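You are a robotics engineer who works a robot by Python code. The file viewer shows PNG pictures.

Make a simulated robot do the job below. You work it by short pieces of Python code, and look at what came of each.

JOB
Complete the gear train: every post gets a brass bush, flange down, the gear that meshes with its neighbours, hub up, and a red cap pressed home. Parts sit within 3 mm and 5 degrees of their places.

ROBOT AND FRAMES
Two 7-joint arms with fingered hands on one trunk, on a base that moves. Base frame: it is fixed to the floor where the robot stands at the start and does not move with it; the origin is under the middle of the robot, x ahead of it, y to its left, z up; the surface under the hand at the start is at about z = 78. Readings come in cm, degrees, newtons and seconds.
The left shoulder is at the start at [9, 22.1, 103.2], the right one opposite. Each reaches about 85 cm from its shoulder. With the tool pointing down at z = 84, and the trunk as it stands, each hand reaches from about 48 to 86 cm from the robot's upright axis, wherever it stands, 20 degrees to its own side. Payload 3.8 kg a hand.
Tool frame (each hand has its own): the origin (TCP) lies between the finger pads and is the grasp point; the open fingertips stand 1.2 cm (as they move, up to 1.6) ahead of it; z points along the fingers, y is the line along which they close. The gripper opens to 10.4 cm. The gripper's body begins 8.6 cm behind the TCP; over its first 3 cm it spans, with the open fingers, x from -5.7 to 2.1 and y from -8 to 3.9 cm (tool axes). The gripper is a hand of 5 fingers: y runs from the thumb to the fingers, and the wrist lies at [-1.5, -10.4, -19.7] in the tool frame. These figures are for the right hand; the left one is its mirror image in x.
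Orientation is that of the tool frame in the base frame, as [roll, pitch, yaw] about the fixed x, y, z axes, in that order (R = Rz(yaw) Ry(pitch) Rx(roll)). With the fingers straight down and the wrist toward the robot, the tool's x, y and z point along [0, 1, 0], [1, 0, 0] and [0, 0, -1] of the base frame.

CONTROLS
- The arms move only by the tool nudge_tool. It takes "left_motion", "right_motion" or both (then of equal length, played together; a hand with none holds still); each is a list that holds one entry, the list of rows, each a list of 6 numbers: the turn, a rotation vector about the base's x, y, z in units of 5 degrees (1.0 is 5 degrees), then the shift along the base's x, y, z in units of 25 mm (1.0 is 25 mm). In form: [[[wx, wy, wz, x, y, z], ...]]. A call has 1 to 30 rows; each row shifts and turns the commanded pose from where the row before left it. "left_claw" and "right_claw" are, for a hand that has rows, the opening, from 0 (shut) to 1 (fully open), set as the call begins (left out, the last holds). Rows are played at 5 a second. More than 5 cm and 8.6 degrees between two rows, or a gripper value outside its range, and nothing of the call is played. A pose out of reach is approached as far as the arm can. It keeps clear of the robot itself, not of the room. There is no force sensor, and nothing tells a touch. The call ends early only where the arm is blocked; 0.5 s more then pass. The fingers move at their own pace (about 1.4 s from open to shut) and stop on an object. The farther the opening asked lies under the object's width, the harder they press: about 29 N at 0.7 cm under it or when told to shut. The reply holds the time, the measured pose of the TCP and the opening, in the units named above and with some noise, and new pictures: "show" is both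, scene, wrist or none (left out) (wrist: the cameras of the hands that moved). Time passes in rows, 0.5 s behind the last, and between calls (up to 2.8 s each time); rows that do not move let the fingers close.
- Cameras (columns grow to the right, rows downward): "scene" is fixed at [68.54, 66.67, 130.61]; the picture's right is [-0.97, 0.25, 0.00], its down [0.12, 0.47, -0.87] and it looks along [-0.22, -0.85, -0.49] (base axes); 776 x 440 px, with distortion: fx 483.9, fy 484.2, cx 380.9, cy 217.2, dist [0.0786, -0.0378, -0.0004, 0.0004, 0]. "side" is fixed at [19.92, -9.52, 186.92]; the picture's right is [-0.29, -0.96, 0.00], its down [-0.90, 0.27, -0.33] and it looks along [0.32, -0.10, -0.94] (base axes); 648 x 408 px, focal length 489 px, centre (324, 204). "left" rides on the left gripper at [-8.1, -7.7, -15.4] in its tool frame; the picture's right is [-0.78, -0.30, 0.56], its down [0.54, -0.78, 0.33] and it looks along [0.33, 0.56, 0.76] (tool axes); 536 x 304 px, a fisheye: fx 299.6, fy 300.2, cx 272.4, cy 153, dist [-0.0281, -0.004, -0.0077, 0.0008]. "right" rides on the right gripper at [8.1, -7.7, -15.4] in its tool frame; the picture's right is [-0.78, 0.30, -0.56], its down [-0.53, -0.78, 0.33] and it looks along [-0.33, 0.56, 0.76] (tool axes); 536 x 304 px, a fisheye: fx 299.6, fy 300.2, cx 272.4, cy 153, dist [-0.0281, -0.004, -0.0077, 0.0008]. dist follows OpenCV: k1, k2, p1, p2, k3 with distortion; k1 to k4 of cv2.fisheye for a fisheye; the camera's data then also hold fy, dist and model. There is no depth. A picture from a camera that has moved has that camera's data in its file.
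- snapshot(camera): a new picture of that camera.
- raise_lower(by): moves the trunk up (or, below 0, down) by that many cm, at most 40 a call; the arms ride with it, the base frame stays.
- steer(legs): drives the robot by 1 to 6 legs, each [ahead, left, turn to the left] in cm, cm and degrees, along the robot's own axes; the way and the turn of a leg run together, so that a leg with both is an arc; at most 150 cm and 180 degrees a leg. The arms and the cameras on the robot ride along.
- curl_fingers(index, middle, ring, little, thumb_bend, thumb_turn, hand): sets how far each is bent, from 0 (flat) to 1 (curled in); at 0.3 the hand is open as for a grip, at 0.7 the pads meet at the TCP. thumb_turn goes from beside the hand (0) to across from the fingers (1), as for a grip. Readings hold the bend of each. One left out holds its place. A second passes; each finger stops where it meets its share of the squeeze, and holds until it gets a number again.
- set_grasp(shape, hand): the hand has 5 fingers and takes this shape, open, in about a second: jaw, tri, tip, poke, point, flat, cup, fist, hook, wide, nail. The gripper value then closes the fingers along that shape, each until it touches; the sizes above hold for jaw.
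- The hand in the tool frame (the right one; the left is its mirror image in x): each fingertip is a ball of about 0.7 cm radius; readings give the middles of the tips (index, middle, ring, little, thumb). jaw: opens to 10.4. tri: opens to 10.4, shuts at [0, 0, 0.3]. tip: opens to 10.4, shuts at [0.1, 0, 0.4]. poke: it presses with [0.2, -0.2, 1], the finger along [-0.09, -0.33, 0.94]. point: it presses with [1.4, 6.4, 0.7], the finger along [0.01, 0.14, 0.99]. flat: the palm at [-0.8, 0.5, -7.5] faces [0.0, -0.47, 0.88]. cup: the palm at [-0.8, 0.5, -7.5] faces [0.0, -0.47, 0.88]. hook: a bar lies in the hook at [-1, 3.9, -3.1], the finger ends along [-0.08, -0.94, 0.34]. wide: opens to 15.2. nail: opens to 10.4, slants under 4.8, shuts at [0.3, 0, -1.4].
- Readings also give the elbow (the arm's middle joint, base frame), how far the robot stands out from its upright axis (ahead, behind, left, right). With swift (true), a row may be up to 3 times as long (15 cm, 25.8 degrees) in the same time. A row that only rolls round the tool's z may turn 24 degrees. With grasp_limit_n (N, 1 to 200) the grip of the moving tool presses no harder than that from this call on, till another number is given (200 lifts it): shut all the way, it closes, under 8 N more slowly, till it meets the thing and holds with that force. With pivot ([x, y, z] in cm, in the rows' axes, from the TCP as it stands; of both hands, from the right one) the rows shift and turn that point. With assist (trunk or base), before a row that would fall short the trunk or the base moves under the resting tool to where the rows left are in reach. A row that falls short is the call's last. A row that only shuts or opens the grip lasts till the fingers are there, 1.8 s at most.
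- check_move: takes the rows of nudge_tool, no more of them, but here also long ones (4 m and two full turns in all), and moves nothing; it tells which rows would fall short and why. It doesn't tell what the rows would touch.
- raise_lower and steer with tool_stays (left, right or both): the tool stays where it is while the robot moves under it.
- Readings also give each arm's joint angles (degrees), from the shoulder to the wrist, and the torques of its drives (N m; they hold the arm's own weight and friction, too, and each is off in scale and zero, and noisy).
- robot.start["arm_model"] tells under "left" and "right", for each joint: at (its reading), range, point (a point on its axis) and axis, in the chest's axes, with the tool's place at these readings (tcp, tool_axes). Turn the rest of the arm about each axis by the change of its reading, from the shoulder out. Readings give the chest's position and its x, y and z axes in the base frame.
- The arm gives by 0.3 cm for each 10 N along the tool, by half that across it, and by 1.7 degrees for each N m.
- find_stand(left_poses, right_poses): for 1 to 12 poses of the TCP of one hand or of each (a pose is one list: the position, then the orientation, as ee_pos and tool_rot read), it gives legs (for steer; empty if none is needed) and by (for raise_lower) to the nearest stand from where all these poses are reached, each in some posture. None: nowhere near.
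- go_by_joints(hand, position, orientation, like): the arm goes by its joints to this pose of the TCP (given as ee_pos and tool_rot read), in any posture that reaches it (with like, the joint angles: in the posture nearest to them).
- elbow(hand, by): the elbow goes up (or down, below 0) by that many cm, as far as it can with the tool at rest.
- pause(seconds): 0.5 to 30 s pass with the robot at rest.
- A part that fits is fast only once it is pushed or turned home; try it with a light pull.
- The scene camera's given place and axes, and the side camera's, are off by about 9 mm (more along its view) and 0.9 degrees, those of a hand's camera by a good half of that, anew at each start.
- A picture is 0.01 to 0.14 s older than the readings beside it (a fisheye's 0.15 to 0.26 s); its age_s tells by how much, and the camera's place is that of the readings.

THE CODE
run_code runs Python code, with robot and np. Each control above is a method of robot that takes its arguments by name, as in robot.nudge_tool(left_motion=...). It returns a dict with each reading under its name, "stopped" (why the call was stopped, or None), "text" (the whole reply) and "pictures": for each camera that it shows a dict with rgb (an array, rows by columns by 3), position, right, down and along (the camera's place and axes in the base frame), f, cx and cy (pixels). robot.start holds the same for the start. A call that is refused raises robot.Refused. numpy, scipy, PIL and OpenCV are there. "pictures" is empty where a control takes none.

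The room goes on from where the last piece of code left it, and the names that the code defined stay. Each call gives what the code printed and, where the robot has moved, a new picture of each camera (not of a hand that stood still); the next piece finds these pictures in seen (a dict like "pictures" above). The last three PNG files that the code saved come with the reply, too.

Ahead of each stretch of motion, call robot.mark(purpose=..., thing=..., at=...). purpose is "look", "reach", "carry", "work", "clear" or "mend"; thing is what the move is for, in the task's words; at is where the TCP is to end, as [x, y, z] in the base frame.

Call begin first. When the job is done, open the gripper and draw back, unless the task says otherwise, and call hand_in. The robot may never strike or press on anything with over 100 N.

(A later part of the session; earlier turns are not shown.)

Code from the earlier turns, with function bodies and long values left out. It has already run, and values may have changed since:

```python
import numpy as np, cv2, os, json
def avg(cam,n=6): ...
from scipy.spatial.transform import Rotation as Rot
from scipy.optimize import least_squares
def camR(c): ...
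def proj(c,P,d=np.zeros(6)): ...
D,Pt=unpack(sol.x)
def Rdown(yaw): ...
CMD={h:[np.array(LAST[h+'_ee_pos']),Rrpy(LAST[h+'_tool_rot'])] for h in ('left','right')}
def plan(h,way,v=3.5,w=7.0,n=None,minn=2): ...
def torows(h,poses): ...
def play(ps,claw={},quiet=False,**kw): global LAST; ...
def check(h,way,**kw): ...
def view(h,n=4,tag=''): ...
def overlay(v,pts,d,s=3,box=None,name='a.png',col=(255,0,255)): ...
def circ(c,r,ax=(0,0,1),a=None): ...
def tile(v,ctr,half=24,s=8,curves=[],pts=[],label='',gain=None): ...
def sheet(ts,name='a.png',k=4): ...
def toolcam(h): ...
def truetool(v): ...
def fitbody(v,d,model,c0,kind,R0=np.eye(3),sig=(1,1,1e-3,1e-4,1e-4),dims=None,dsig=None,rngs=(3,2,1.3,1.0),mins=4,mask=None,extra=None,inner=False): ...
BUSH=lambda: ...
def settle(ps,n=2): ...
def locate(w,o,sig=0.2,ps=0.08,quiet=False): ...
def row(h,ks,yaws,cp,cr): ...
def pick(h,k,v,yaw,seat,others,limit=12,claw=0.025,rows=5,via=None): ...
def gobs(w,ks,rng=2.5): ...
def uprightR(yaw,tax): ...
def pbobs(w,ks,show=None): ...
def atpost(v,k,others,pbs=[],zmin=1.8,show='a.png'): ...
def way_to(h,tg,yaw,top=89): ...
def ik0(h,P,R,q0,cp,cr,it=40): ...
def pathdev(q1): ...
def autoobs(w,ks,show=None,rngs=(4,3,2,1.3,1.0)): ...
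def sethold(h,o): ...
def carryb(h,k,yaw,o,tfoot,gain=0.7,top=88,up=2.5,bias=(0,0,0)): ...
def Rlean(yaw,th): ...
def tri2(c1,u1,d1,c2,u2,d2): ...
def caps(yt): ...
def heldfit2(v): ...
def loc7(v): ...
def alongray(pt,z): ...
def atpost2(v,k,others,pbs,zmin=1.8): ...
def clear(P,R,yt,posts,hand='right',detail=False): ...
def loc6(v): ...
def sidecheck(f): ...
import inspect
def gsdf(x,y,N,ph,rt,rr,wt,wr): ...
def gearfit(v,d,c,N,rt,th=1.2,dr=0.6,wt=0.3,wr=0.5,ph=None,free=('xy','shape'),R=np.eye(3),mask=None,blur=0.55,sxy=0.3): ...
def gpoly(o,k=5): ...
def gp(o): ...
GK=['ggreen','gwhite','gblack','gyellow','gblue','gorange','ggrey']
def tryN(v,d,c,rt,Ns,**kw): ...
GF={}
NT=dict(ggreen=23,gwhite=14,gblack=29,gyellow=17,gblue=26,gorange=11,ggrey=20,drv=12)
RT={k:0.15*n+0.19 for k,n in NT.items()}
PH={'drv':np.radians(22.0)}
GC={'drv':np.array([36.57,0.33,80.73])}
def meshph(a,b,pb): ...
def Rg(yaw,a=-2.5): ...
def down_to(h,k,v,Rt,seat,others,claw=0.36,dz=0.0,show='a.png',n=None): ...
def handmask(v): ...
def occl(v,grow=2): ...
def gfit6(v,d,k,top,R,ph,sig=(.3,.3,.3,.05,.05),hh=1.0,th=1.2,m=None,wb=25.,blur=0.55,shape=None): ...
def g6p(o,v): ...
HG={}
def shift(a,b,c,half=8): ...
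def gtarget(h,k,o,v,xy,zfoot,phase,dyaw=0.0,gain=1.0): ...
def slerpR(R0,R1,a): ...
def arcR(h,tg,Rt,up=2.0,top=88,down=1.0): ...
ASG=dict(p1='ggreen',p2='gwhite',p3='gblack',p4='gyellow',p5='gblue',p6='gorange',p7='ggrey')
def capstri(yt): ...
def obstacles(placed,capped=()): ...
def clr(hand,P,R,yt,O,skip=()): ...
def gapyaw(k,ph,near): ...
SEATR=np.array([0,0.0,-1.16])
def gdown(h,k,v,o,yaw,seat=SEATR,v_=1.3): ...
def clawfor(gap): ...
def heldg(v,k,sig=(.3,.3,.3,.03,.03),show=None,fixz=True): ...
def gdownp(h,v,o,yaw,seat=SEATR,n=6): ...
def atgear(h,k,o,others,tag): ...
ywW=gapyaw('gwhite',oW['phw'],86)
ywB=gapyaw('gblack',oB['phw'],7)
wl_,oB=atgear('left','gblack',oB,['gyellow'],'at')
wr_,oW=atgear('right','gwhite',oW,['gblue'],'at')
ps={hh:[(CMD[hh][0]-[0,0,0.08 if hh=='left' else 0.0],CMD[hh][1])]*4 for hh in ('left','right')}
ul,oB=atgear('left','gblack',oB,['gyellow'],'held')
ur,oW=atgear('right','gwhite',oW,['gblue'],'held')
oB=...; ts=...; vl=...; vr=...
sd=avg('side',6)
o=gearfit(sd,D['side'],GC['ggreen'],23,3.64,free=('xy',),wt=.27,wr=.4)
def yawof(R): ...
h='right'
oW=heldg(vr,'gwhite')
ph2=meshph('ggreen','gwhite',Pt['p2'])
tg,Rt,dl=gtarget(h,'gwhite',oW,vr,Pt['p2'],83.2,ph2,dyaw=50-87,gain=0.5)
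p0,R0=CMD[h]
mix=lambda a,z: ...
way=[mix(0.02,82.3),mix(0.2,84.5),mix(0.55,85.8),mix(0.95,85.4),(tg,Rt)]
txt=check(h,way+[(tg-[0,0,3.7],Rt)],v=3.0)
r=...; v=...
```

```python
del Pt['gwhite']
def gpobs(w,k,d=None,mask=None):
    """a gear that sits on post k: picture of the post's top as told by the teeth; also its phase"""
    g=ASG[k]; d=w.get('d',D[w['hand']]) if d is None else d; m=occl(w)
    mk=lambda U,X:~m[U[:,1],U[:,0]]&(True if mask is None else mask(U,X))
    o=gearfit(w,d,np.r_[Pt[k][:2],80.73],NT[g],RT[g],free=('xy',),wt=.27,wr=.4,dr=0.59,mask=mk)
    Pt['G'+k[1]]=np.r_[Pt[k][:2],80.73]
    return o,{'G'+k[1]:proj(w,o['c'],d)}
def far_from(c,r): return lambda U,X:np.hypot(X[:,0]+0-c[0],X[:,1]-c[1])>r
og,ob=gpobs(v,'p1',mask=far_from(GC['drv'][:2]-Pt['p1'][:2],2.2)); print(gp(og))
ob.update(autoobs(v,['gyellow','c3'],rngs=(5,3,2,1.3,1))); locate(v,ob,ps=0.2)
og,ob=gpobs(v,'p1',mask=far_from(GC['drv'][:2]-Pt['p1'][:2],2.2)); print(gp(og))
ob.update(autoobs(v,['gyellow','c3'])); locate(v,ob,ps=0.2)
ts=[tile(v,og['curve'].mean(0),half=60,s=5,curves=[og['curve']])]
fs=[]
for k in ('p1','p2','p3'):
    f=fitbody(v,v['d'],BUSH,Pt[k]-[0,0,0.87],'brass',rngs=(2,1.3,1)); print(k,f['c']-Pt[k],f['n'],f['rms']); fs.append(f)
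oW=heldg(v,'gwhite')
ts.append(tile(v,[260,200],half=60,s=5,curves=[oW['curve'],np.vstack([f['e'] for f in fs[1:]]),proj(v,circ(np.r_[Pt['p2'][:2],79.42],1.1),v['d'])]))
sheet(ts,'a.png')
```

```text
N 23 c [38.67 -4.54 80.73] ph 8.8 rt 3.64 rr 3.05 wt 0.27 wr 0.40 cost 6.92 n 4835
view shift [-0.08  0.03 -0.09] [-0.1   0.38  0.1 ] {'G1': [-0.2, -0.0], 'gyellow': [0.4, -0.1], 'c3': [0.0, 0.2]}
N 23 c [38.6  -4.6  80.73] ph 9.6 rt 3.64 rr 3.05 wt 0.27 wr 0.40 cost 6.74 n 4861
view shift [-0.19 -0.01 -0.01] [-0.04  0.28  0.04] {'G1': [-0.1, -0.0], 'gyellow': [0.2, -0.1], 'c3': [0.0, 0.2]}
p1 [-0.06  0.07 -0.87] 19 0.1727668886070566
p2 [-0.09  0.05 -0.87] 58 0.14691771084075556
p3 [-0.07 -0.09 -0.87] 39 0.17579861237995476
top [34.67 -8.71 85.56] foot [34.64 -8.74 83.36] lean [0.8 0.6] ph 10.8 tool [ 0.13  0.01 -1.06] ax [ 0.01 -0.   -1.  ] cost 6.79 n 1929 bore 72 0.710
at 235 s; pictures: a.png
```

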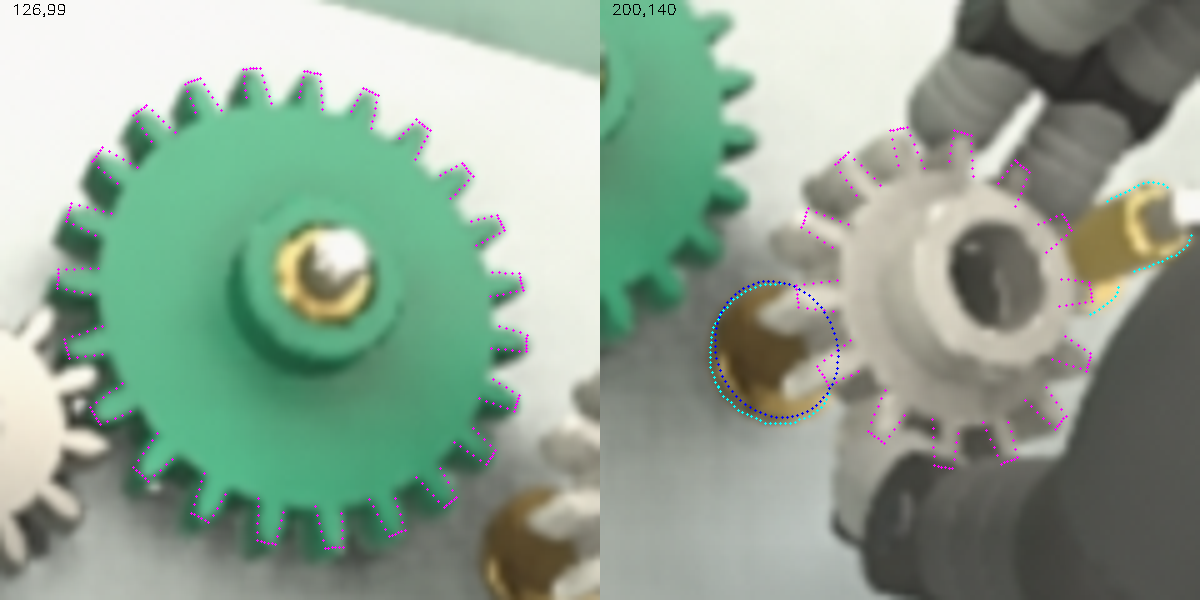

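```python
def locate2(w,o,sg,ps=0.15,pa=0.2,quiet=False):
    ks=list(o); X=np.array([Pt[k] for k in ks]); U=np.array([o[k] for k in ks]); d0=D[w['hand']]; S=np.array([sg.get(k,0.4) for k in ks])[:,None]
    s=least_squares(lambda x:np.r_[((proj(w,X,d0+x)-U)/S).ravel(),x[:3]/ps,x[3:]/np.radians(pa)],np.zeros(6),loss='soft_l1',x_scale='jac')
    w['d']=d0+s.x; w['dn']=s.x; w['obs']=o
    if not quiet: print('view shift',(camR(w)@s.x[:3]).round(2),np.degrees(s.x[3:]).round(2),{k:np.round(e,1).tolist() for k,e in zip(ks,proj(w,X,w['d'])-U)})
def locpost(v,far,gears,bushes,mins=30):
    """far: loose parts; gears: posts with a gear; bushes: posts with a bare bush"""
    ob=autoobs(v,far,rngs=(5,3,2,1.3,1)); sg={}; G={}
    if ob: locate2(v,ob,{},quiet=True)
    else: v['d']=D[v['hand']].copy()
    for it in range(2):
        for k in gears:
            i=int(k[1]); nb=[GC['drv'][:2] if j==0 else Pt[f'p{j}'][:2] for j in (i-1,i+1) if j==0 or (j<8 and ASG[f'p{j}'] in GC)]
            rb=[2.2 if j==0 else RT[ASG[f'p{j}']]+0.2 for j in (i-1,i+1) if j==0 or (j<8 and ASG[f'p{j}'] in GC)]
            hm=heldmask(v)
            mk=lambda U,X:np.all([np.hypot(*(X[:,:2]+Pt[k][:2]-c).T)>r for c,r in zip(nb,rb)]+[~hm[U[:,1],U[:,0]]],0)
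            if it==0 or True: G[k],o_=gpobs(v,k,mask=mk); ob.update(o_); sg['G'+k[1]]=0.4
        for k in bushes:
            f=fitbody(v,v['d'],BUSH,Pt[k]-[0,0,0.87],'brass',rngs=(3,2,1.3,1))
            if f['n']>=mins: Pt['B'+k[1]]=Pt[k]-[0,0,2.6]; ob['B'+k[1]]=proj(v,f['c']-[0,0,1.73],v['d']); sg['B'+k[1]]=0.25*(80/f['n'])**0.5
        locate2(v,ob,sg,quiet=it==0)
    for k in G: print(k,gp(G[k]))
    return G
def heldmask(v):
    h=v['hand']; m=np.zeros(v['rgb'].shape[:2],np.uint8)
    if HOLD.get(h):
        t,Rb,ph=HG[h]; tc=toolcam(h); pts=np.vstack([proj(tc,circ(t-z*Rb[:,2],r,Rb[:,2]),D[h]) for z,r in ((0,1.2),(1,RT[HOLD[h]]+0.1),(2.2,RT[HOLD[h]]+0.1))])
        cv2.fillConvexPoly(m,cv2.convexHull(pts.round().astype(np.int32)),1)
    return m>0
HOLD={'left':'gblack','right':'gwhite'}
G=locpost(v,['gyellow','c3'],['p1'],['p2','p3']); oW=heldg(v,'gwhite',sig=(.1,.1,.1,.01,.01))
PH['ggreen']=np.radians(9.7); ph2=meshph('ggreen','gwhite',Pt['p2'])
tg,Rt,dl=gtarget(h,'gwhite',oW,v,Pt['p2'],82.12,ph2,dyaw=0,gain=0.5); print(tg-CMD[h][0],dl)
r=play({h:settle([(tg+[0,0,z],Rt) for z in (1.05,0.65,0.25,0)],2)})
v=view(h,tag='gwhite at p2'); G=locpost(v,['gyellow','c3'],['p1'],['p2','p3']); oW=heldg(v,'gwhite',sig=(.1,.1,.1,.01,.01)); print(Pt['p2'])
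sheet([tile(v,[245,195],half=70,s=7,curves=[oW['curve'],G['p1']['curve'],proj(v,circ(np.r_[Pt['p2'][:2],79.42],1.1),v['d'])])],'a.png')
```

```text
view shift [-0.12 -0.12 -0.08] [-0.01  0.12  0.  ] {'gyellow': [0.5, -0.1], 'c3': [0.0, 0.1], 'G1': [-0.4, 0.6], 'B2': [0.3, -0.2], 'B3': [-0.4, 0.0]}
p1 N 23 c [38.58 -4.65 80.73] ph 9.8 rt 3.64 rr 3.05 wt 0.27 wr 0.40 cost 6.78 n 4872
top [34.75 -8.79 85.46] foot [34.73 -8.81 83.26] lean [0.7 0.5] ph 10.6 tool [ 0.13  0.01 -1.06] ax [ 0.01 -0.   -1.  ] cost 6.80 n 1911 bore 72 0.710
[ 0.09  0.   -1.14] -1.3328568138565575
t=236.5 right pos [34.68, -9.03, 83.06] rot [-180.0, 0.2, 57.2] err [-0.   -0.05  0.  ] gap 3.85 q [116.5, 12.2, -98.0, 114.5, 66.4, -102.2, 124.1]
   tips [0.76, 2.74, 0.43] [-0.91, 2.42, 0.33] [0.04, -2.55, 0.28] tq [14.67, 0.52, 9.17, -2.11, -0.44, -0.3, 0.0] chest [-4.77, -6.78, 104.27]
view shift [0.02 0.05 0.01] [ 0.11  0.04 -0.01] {'gyellow': [0.5, -0.1], 'c3': [-0.0, 0.1], 'G1': [-0.7, 0.3], 'B2': [0.3, -0.2], 'B3': [-0.1, -0.1]}
p1 N 23 c [38.56 -4.67 80.73] ph 9.9 rt 3.64 rr 3.05 wt 0.27 wr 0.40 cost 6.87 n 5313
top [34.9  -8.87 84.13] foot [34.88 -8.91 81.93] lean [0.5 0.8] ph 9.4 tool [ 0.13  0.02 -1.06] ax [ 0.01  0.   -1.  ] cost 6.76 n 1835 bore 72 0.710
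[34.82 -8.81 82.76]
at 237 s; pictures: scene, right, side, a.png
```

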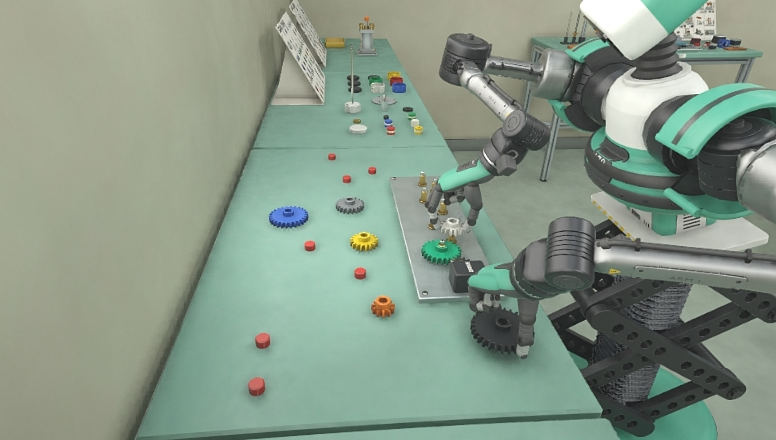

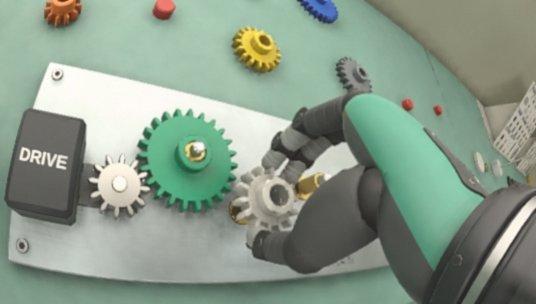

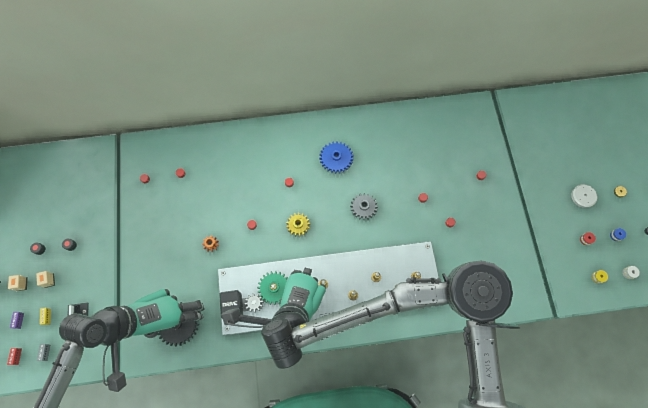

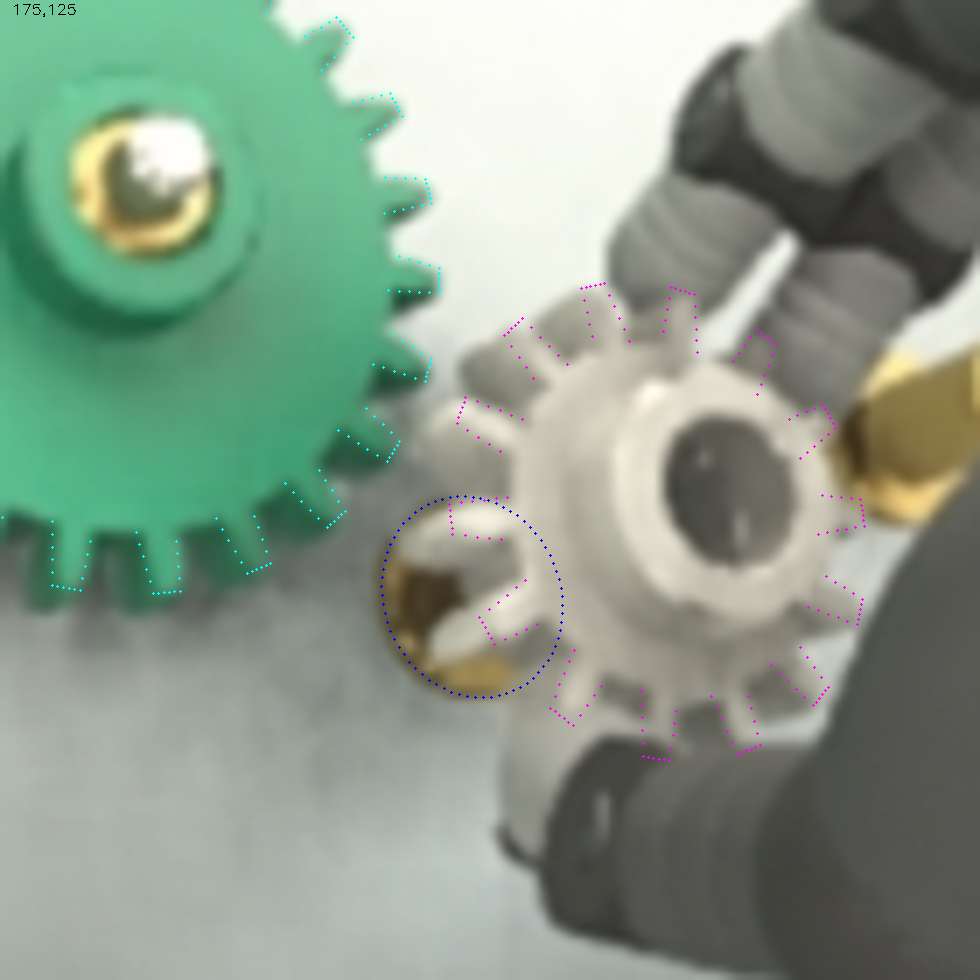

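```python
tg,Rt,dl=gtarget(h,'gwhite',oW,v,Pt['p2'],81.25,ph2,dyaw=0,gain=0.5); print(tg-CMD[h][0],dl)
r=play({h:settle([(tg+[0,0,z],Rt) for z in (0.68,0.55,0.38,0.2,0)],2)})
v1=view(h,tag='gwhite entering'); G=locpost(v1,['gyellow','c3'],['p1'],['p3']); oW=heldg(v1,'gwhite',sig=(.1,.1,.1,.02,.02))
sheet([tile(v1,[245,195],half=70,s=7,curves=[oW['curve'],G['p1']['curve'],proj(v1,circ(Pt['p2'],0.3),v1['d'])])],'a.png')
```

```text
[-0.06  0.09 -0.68] -0.09686491203716971
t=238.0 right pos [34.66, -8.96, 82.44] rot [-179.8, -0.3, 57.1] err [ 0.03 -0.06  0.06] gap 3.84 q [115.7, 12.3, -98.6, 114.8, 65.4, -101.6, 124.8]
   tips [0.79, 2.84, 0.4] [-0.91, 2.42, 0.33] [0.1, -2.6, 0.35] tq [14.68, 0.95, 9.32, -1.99, -0.48, -0.3, 0.01] chest [-4.78, -6.79, 104.27]
view shift [-0.02  0.01 -0.01] [0.13 0.19 0.01] {'gyellow': [0.6, -0.2], 'c3': [0.1, 0.1], 'G1': [-0.3, 0.5], 'B3': [-0.0, -0.3]}
p1 N 23 c [38.57 -4.65 80.73] ph 9.8 rt 3.64 rr 3.05 wt 0.27 wr 0.40 cost 6.80 n 5414
top [34.83 -8.71 83.5 ] foot [34.86 -8.72 81.3 ] lean [-0.6  0.1] ph 7.2 tool [ 0.17  0.   -1.06] ax [ 0.   -0.01 -1.  ] cost 6.54 n 1838 bore 72 0.718
at 238 s; pictures: scene, right, side, a.png
```

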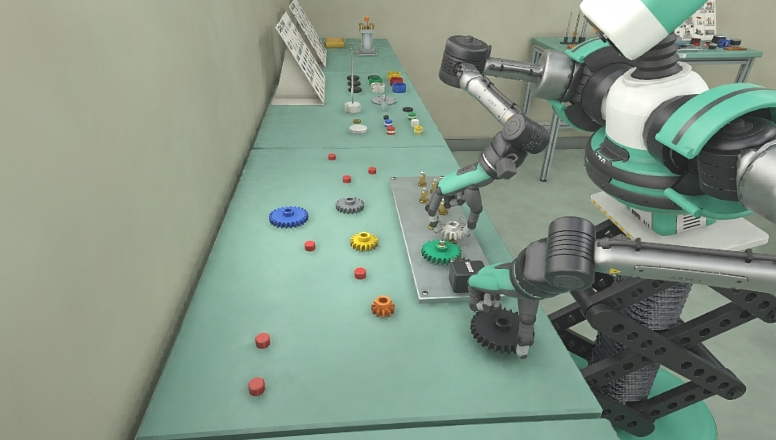

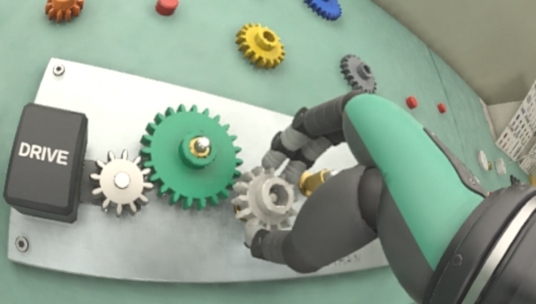

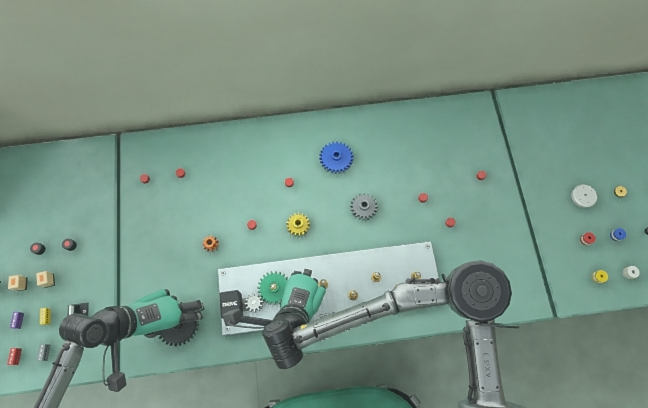

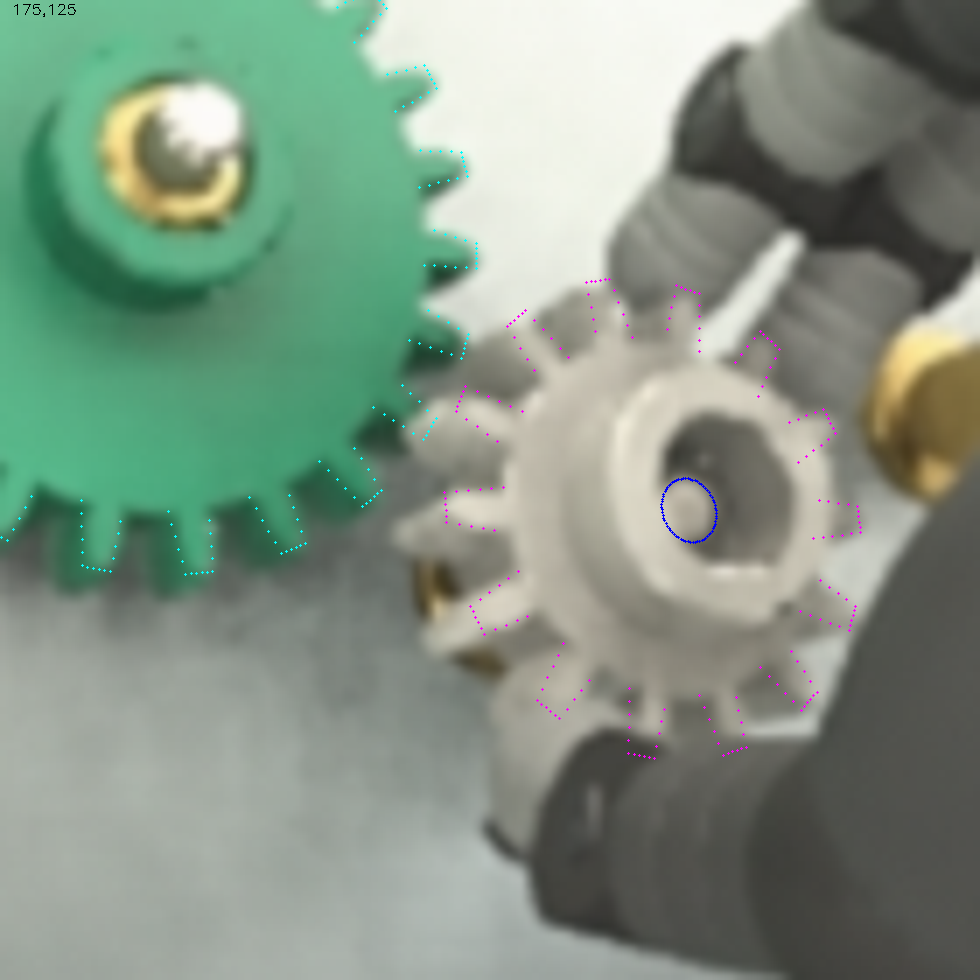

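```python
def seatgear(h,k,o,v,phase,zf=79.55,corr=(0,0)):
    tg,Rt,dl=gtarget(h,k,o,v,o['foot'][:2]+corr,zf,phase,dyaw=0,gain=0.0); dz=CMD[h][0][2]-tg[2]; print('turn',dl,'down',dz)
    return play({h:settle([(tg+[0,0,dz*(1-a)],Rt) for a in (0.1,0.28,0.44,0.6,0.77,0.92,1.0)],1)})
r=seatgear(h,'gwhite',oW,v1,ph2)
v2=view(h,tag='gwhite seated'); G=locpost(v2,['gyellow'],['p1'],['p3']); oW=heldg(v2,'gwhite',sig=(.1,.1,.1,.02,.02))
sheet([tile(v2,[245,195],half=70,s=7,curves=[oW['curve'],G['p1']['curve'],proj(v2,circ(Pt['p2'],0.3),v2['d'])])],'a.png')
```

```text
turn 2.0938586191415713 down 1.7520879976305963
t=240.0 right pos [34.62, -8.98, 80.8] rot [-179.8, -0.3, 59.1] err [-0.01 -0.08  0.17] gap 3.84 q [114.3, 12.7, -100.3, 115.5, 62.7, -99.7, 124.1]
   tips [0.79, 2.84, 0.4] [-0.91, 2.42, 0.33] [0.05, -2.67, 0.28] tq [14.51, 1.43, 8.48, -1.62, -0.3, -0.26, -0.05] chest [-4.79, -6.78, 104.28]
view shift [-0.02  0.03  0.05] [0.16 0.14 0.04] {'gyellow': [0.6, -0.1], 'G1': [-0.2, 0.3], 'B3': [-0.0, -0.2]}
p1 N 23 c [38.56 -4.64 80.73] ph 9.4 rt 3.64 rr 3.05 wt 0.27 wr 0.40 cost 6.66 n 5705
top [34.81 -8.75 81.79] foot [34.83 -8.75 79.59] lean [-0.5 -0. ] ph 9.4 tool [ 0.12  0.02 -1.06] ax [ 0.   -0.01 -1.  ] cost 6.66 n 1999 bore 66 0.768
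at 240 s; pictures: scene, right, side, a.png
```

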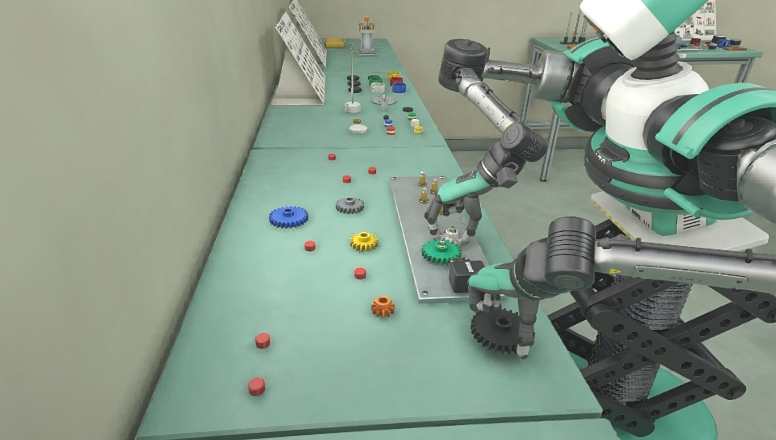

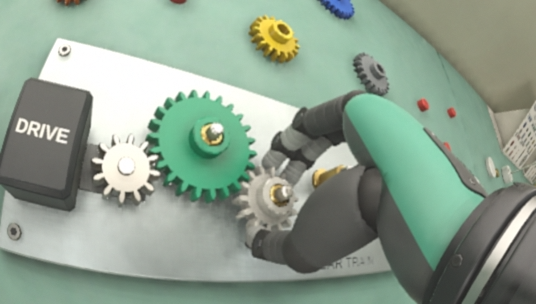

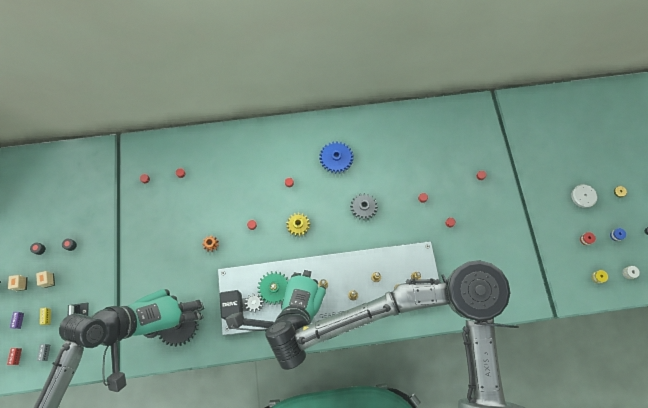

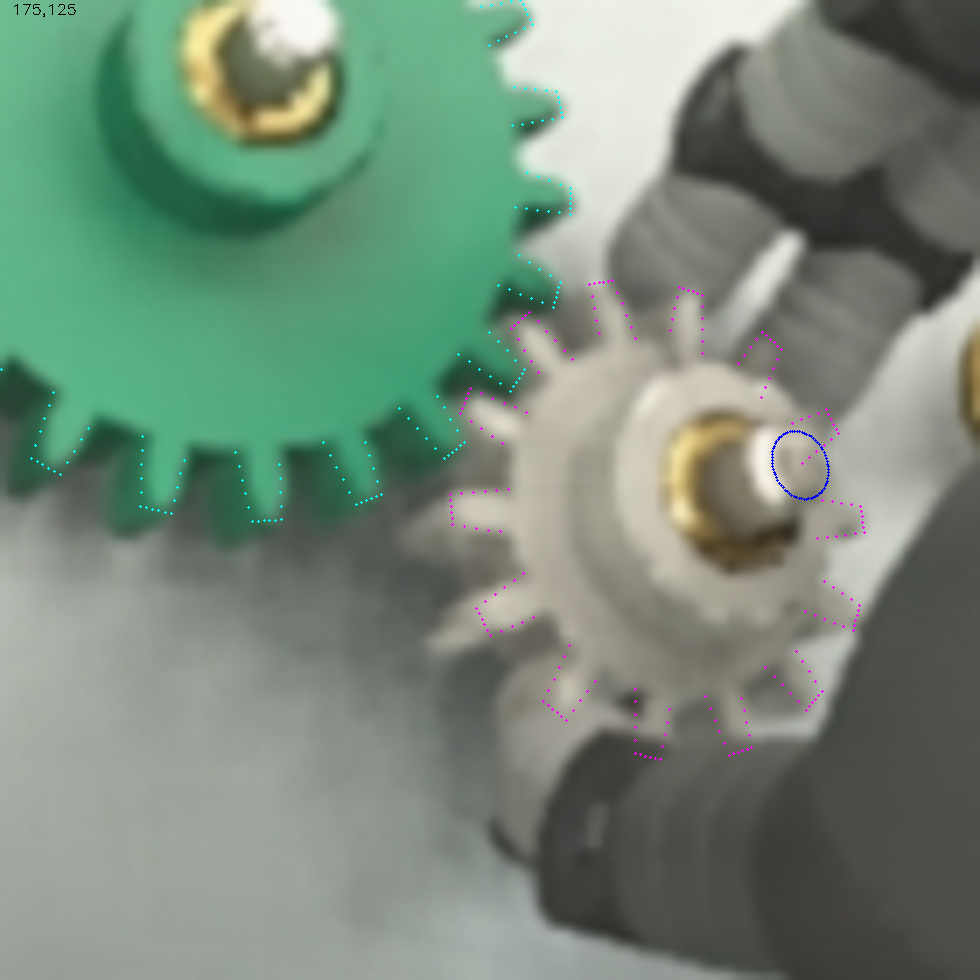

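```python
robot.mark(purpose='clear',thing='white gear',at=[34.7,-8.9,85.2])
p,R=CMD['right']
r=play({'right':[(p+[0,0,z],R) for z in (0,0.05,0.5,1.6,3.0,4.2)]},{'right':clawfor(5.0)},quiet=True)
HOLD['right']=None; GC['gwhite']=np.r_[Pt['p2'][:2],80.73]
v=view('right',tag='above p2'); G=locpost(v,['gyellow','c3'],['p1','p2'],['p3'])
PH['gwhite']=G['p2']['ph']; ph3=meshph('gwhite','gblack',Pt['p3']); print(np.degrees(ph3))
sheet([tile(v,[215,185],half=90,s=5,curves=[G['p1']['curve'],G['p2']['curve']])],'a.png')
vl=view('left',tag='gblack waiting'); locate(vl,autoobs(vl,['gyellow'])); oB=heldg(vl,'gblack',fixz=False)
tgl,Rtl,dl=gtarget('left','gblack',oB,vl,Pt['p3'],83.25,ph3,dyaw=68-7,gain=0.5); print(tgl,dl,yawof(Rtl))
p0,R0=CMD['left']; mix=lambda a,z:(np.r_[p0[:2]*(1-a)+tgl[:2]*a,z],slerpR(R0,Rtl,a))
wl=[mix(0.0,83.0),mix(0.08,85.6),mix(0.4,86.3),mix(0.93,85.4),(tgl,Rtl)]
ywU=gapyaw('gblue',GF['gblue']['ph'],92); tb=np.r_[Pt['gblue'][:2],82.5]; p1_,R1_=CMD['right']
wr=[(np.r_[p1_[:2]*0.6+tb[:2]*0.4,87.0],72),(np.r_[p1_[:2]*0.08+tb[:2]*0.92,85],ywU-2),(tb,ywU)]
pl=plan('left',wl,v=2.8,w=6); pr=plan('right',wr); print(len(pl),len(pr),ywU)
n=max(len(pl),len(pr)); pad=lambda p,n:list(p)+[p[-1]]*(n-len(p))
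print(robot.check_move(left_motion=[torows('left',pad(pl,n))],right_motion=[torows('right',pad(pr,n))])['text'][:500])
```

```text
view shift [-0.07  0.1  -0.06] [0.01 0.12 0.  ] {'gyellow': [0.5, -0.0], 'c3': [0.1, 0.1], 'G1': [-0.2, 0.4], 'G2': [-0.5, 0.1], 'B3': [0.1, -0.3]}
p1 N 23 c [38.58 -4.67 80.73] ph 8.9 rt 3.64 rr 3.05 wt 0.27 wr 0.40 cost 6.74 n 4345
p2 N 14 c [34.84 -8.89 80.73] ph 11.6 rt 2.29 rr 1.70 wt 0.27 wr 0.40 cost 6.48 n 1934
4.076651880440564
view shift [-0.03 -0.04  0.04] [ 0.13 -0.01  0.03] {'gyellow': [-0.0, -0.1]}
top [37.12 17.07 81.86] foot [37.1  17.06 79.66] lean [0.4 0.4] ph 1.8 tool [-0.13  0.07 -1.01] ax [ 0.01 -0.01 -1.  ] cost 5.11 n 5143 bore 72 0.730
[ 36.47 -14.85  84.35] 64.36506822427937 71.68408456913636
15 13 91.29195736507477
every row is in reach
left fingertips at the last pose, as now bent (base frame): [[40.7, -17.3, 83.9], [41.6, -15.6, 83.9], [36.8, -12.4, 91.0], [37.0, -11.2, 91.4], [31.8, -13.3, 84.0]]
right fingertips at the last pose, as now bent (base frame): [[68.2, -26.2, 82.1], [68.2, -28.0, 82.1], [64.3, -29.7, 88.1], [64.2, -30.8, 88.7], [61.5, -27.2, 82.2]]
at 243 s; pictures: scene, right, side, a.png
```

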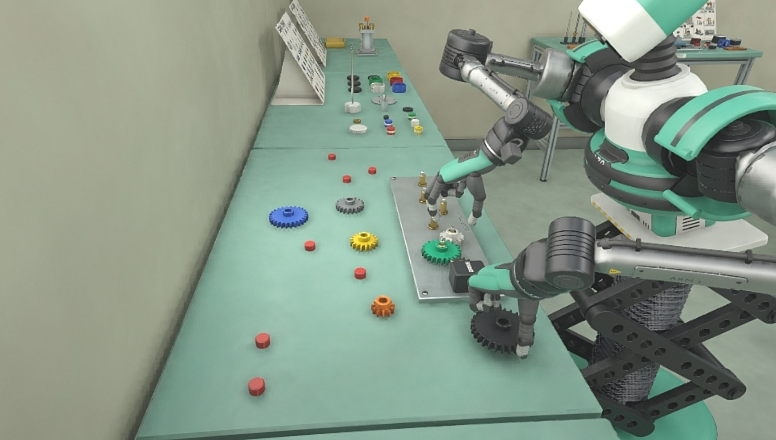

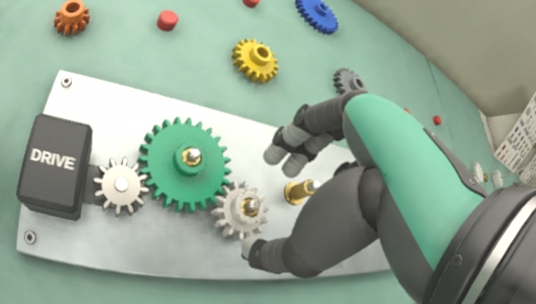

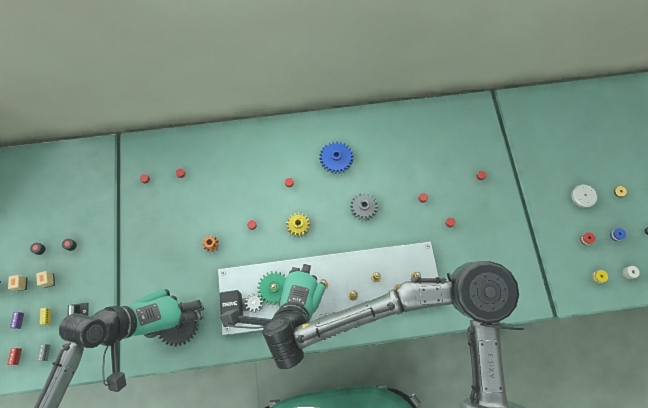

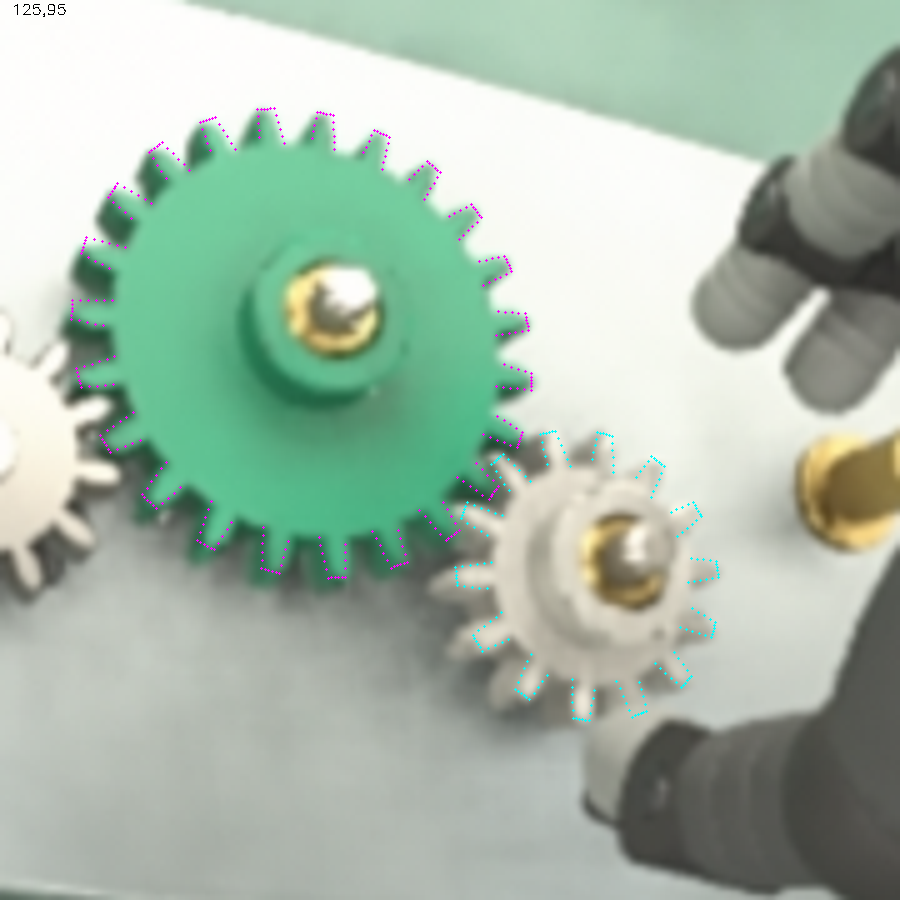

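```python
exec(inspect.getsource(gpobs).replace('80.73','80.8'))
robot.mark(purpose='carry',thing='black gear',at=[36.3,-15.1,80.7])
r=play({'left':settle(pad(pl,n)),'right':settle(pad(pr,n))},{'right':0.9})
h='left'; v=view(h,tag='gblack over p3'); vr=view('right',tag='over gblue')
overlay(v,{k:Pt[k] for k in Pt if k[0] in 'pcs' or k in GK},D[h],s=3,name='b.png')
```

```text
t=246.2 left pos [36.31, -14.97, 84.29] rot [-179.8, -0.4, 71.8] err [-0.16 -0.12 -0.06] gap 8.74 q [97.8, 29.7, -80.1, 123.5, 49.9, -93.5, 79.4]
   tips [-0.92, 4.9, 0.46] [0.91, 5.2, 0.42] [0.02, -4.77, 0.37] tq [12.75, -1.04, 8.97, 1.89, -0.81, 0.09, -0.05] chest [-4.65, -6.88, 104.05]
t=246.2 right pos [64.8, -27.19, 82.49] rot [-179.9, 0.0, 91.2] err [-0.04  0.02 -0.01] gap 9.53 q [107.4, 16.6, -93.2, 49.1, 76.3, -54.6, 27.6]
   tips [0.9, 5.44, 0.4] [-0.95, 5.3, 0.38] [-0.05, -5.47, 0.29] tq [22.8, -0.07, 7.51, -1.57, -0.26, 0.67, 0.01] chest [-4.65, -6.88, 104.05]
at 246 s; pictures: scene, right, left, side, b.png
```

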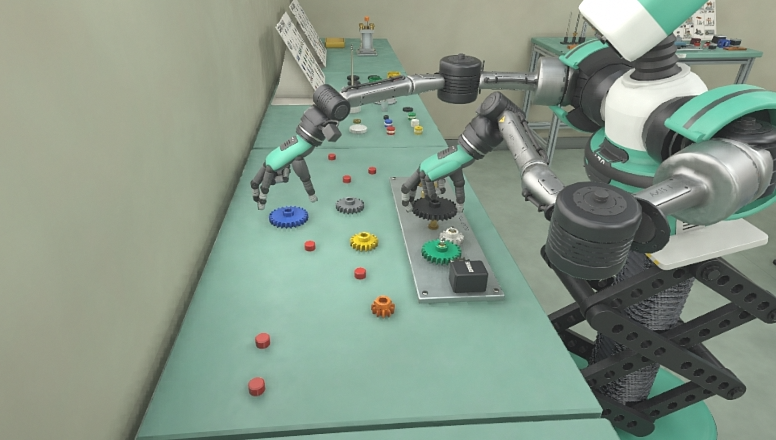

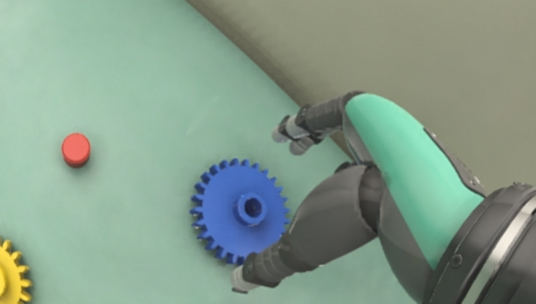

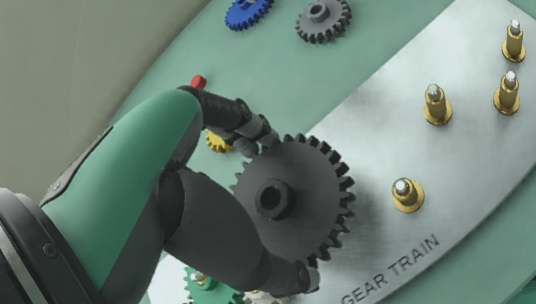

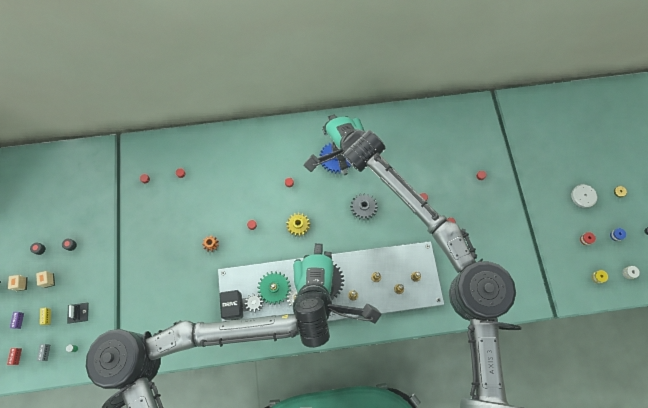

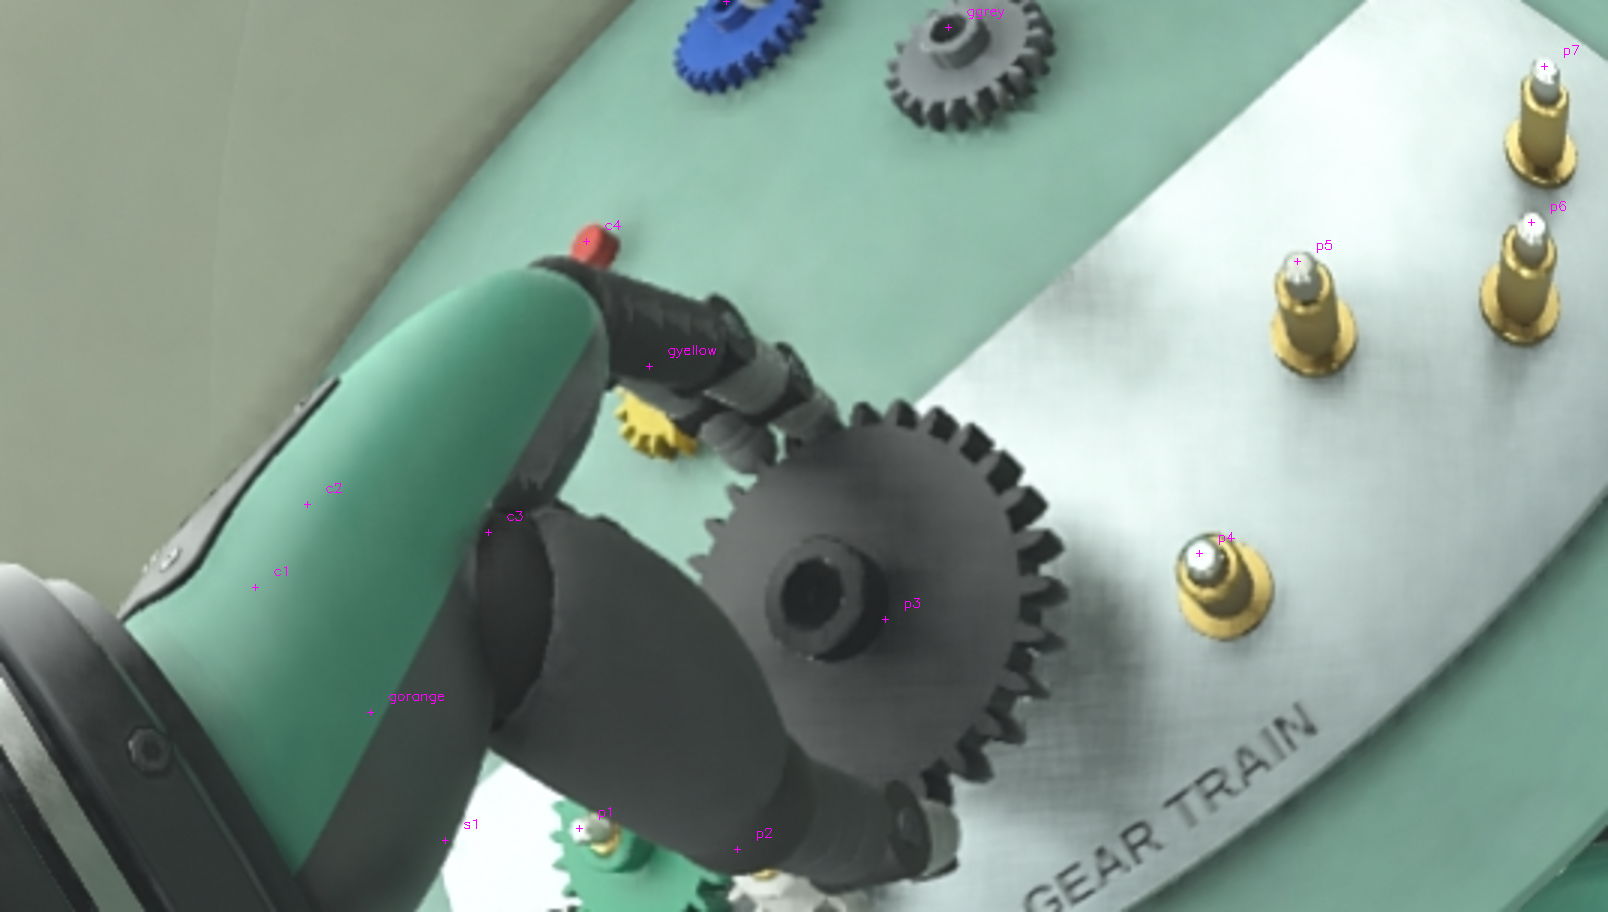

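```python
del Pt['gblack']
HG[h]=(HG[h][0]*[1,1,0]+[0,0,-0.99],HG[h][1],HG[h][2])
G=locpost(v,['ggrey'],[],['p4','p5','p6','p7']); oB=heldg(v,'gblack'); print(Pt['p3'],np.degrees(ph3))
tg,Rt,dl=gtarget(h,'gblack',oB,v,Pt['p3'],82.2,ph3,dyaw=0,gain=0.6); print(tg-CMD[h][0],dl)
if np.abs((tg-CMD[h][0])[:2]).max()<0.5:
    dz=CMD[h][0][2]-tg[2]
    r=play({h:settle([(tg+[0,0,dz*a],Rt) for a in (0.92,0.6,0.22,0)],2)})
    v=view(h,tag='gblack at p3'); G=locpost(v,['ggrey'],[],['p4','p5','p6','p7']); oB=heldg(v,'gblack',show='a.png')
```

```text
view shift [ 0.05 -0.01 -0.02] [ 0.01  0.01 -0.05] {'ggrey': [0.3, -0.3], 'B4': [-0.0, 0.0], 'B5': [0.0, 0.3], 'B6': [0.1, -0.3], 'B7': [-0.2, 0.0]}
top [ 36.38 -15.05  85.47] foot [ 36.39 -15.04  83.27] lean [-0.2 -0.4] ph 4.3 tool [-0.12  0.08 -0.99] ax [-0. -0. -1.] cost 6.22 n 5158 bore 72 0.727
[ 36.26 -15.13  82.76] 4.076651880440564
[-0.12 -0.09 -1.07] -0.21540828194751668
t=247.9 left pos [36.26, -15.0, 83.33] rot [-179.7, 0.2, 71.5] err [-0.09 -0.06  0.06] gap 8.74 q [96.5, 30.0, -81.0, 123.7, 48.3, -92.4, 79.9]
   tips [-0.82, 4.89, 0.57] [0.91, 5.17, 0.31] [0.02, -4.77, 0.37] tq [12.58, -1.0, 8.92, 2.05, -0.75, -0.05, 0.01] chest [-4.65, -6.88, 104.05]
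view shift [ 0.03 -0.11 -0.07] [ 0.03 -0.   -0.09] {'ggrey': [0.1, -0.3], 'B4': [-0.0, 0.0], 'B5': [0.2, 0.3], 'B6': [0.0, -0.3], 'B7': [-0.2, 0.1]}
top [ 36.34 -15.19  84.37] foot [ 36.31 -15.2   82.17] lean [0.6 0.1] ph 4.1 tool [-0.14  0.09 -0.99] ax [ 0.    0.01 -1.  ] cost 6.01 n 5116 bore 72 0.728
at 248 s; pictures: scene, left, side, a.png
```

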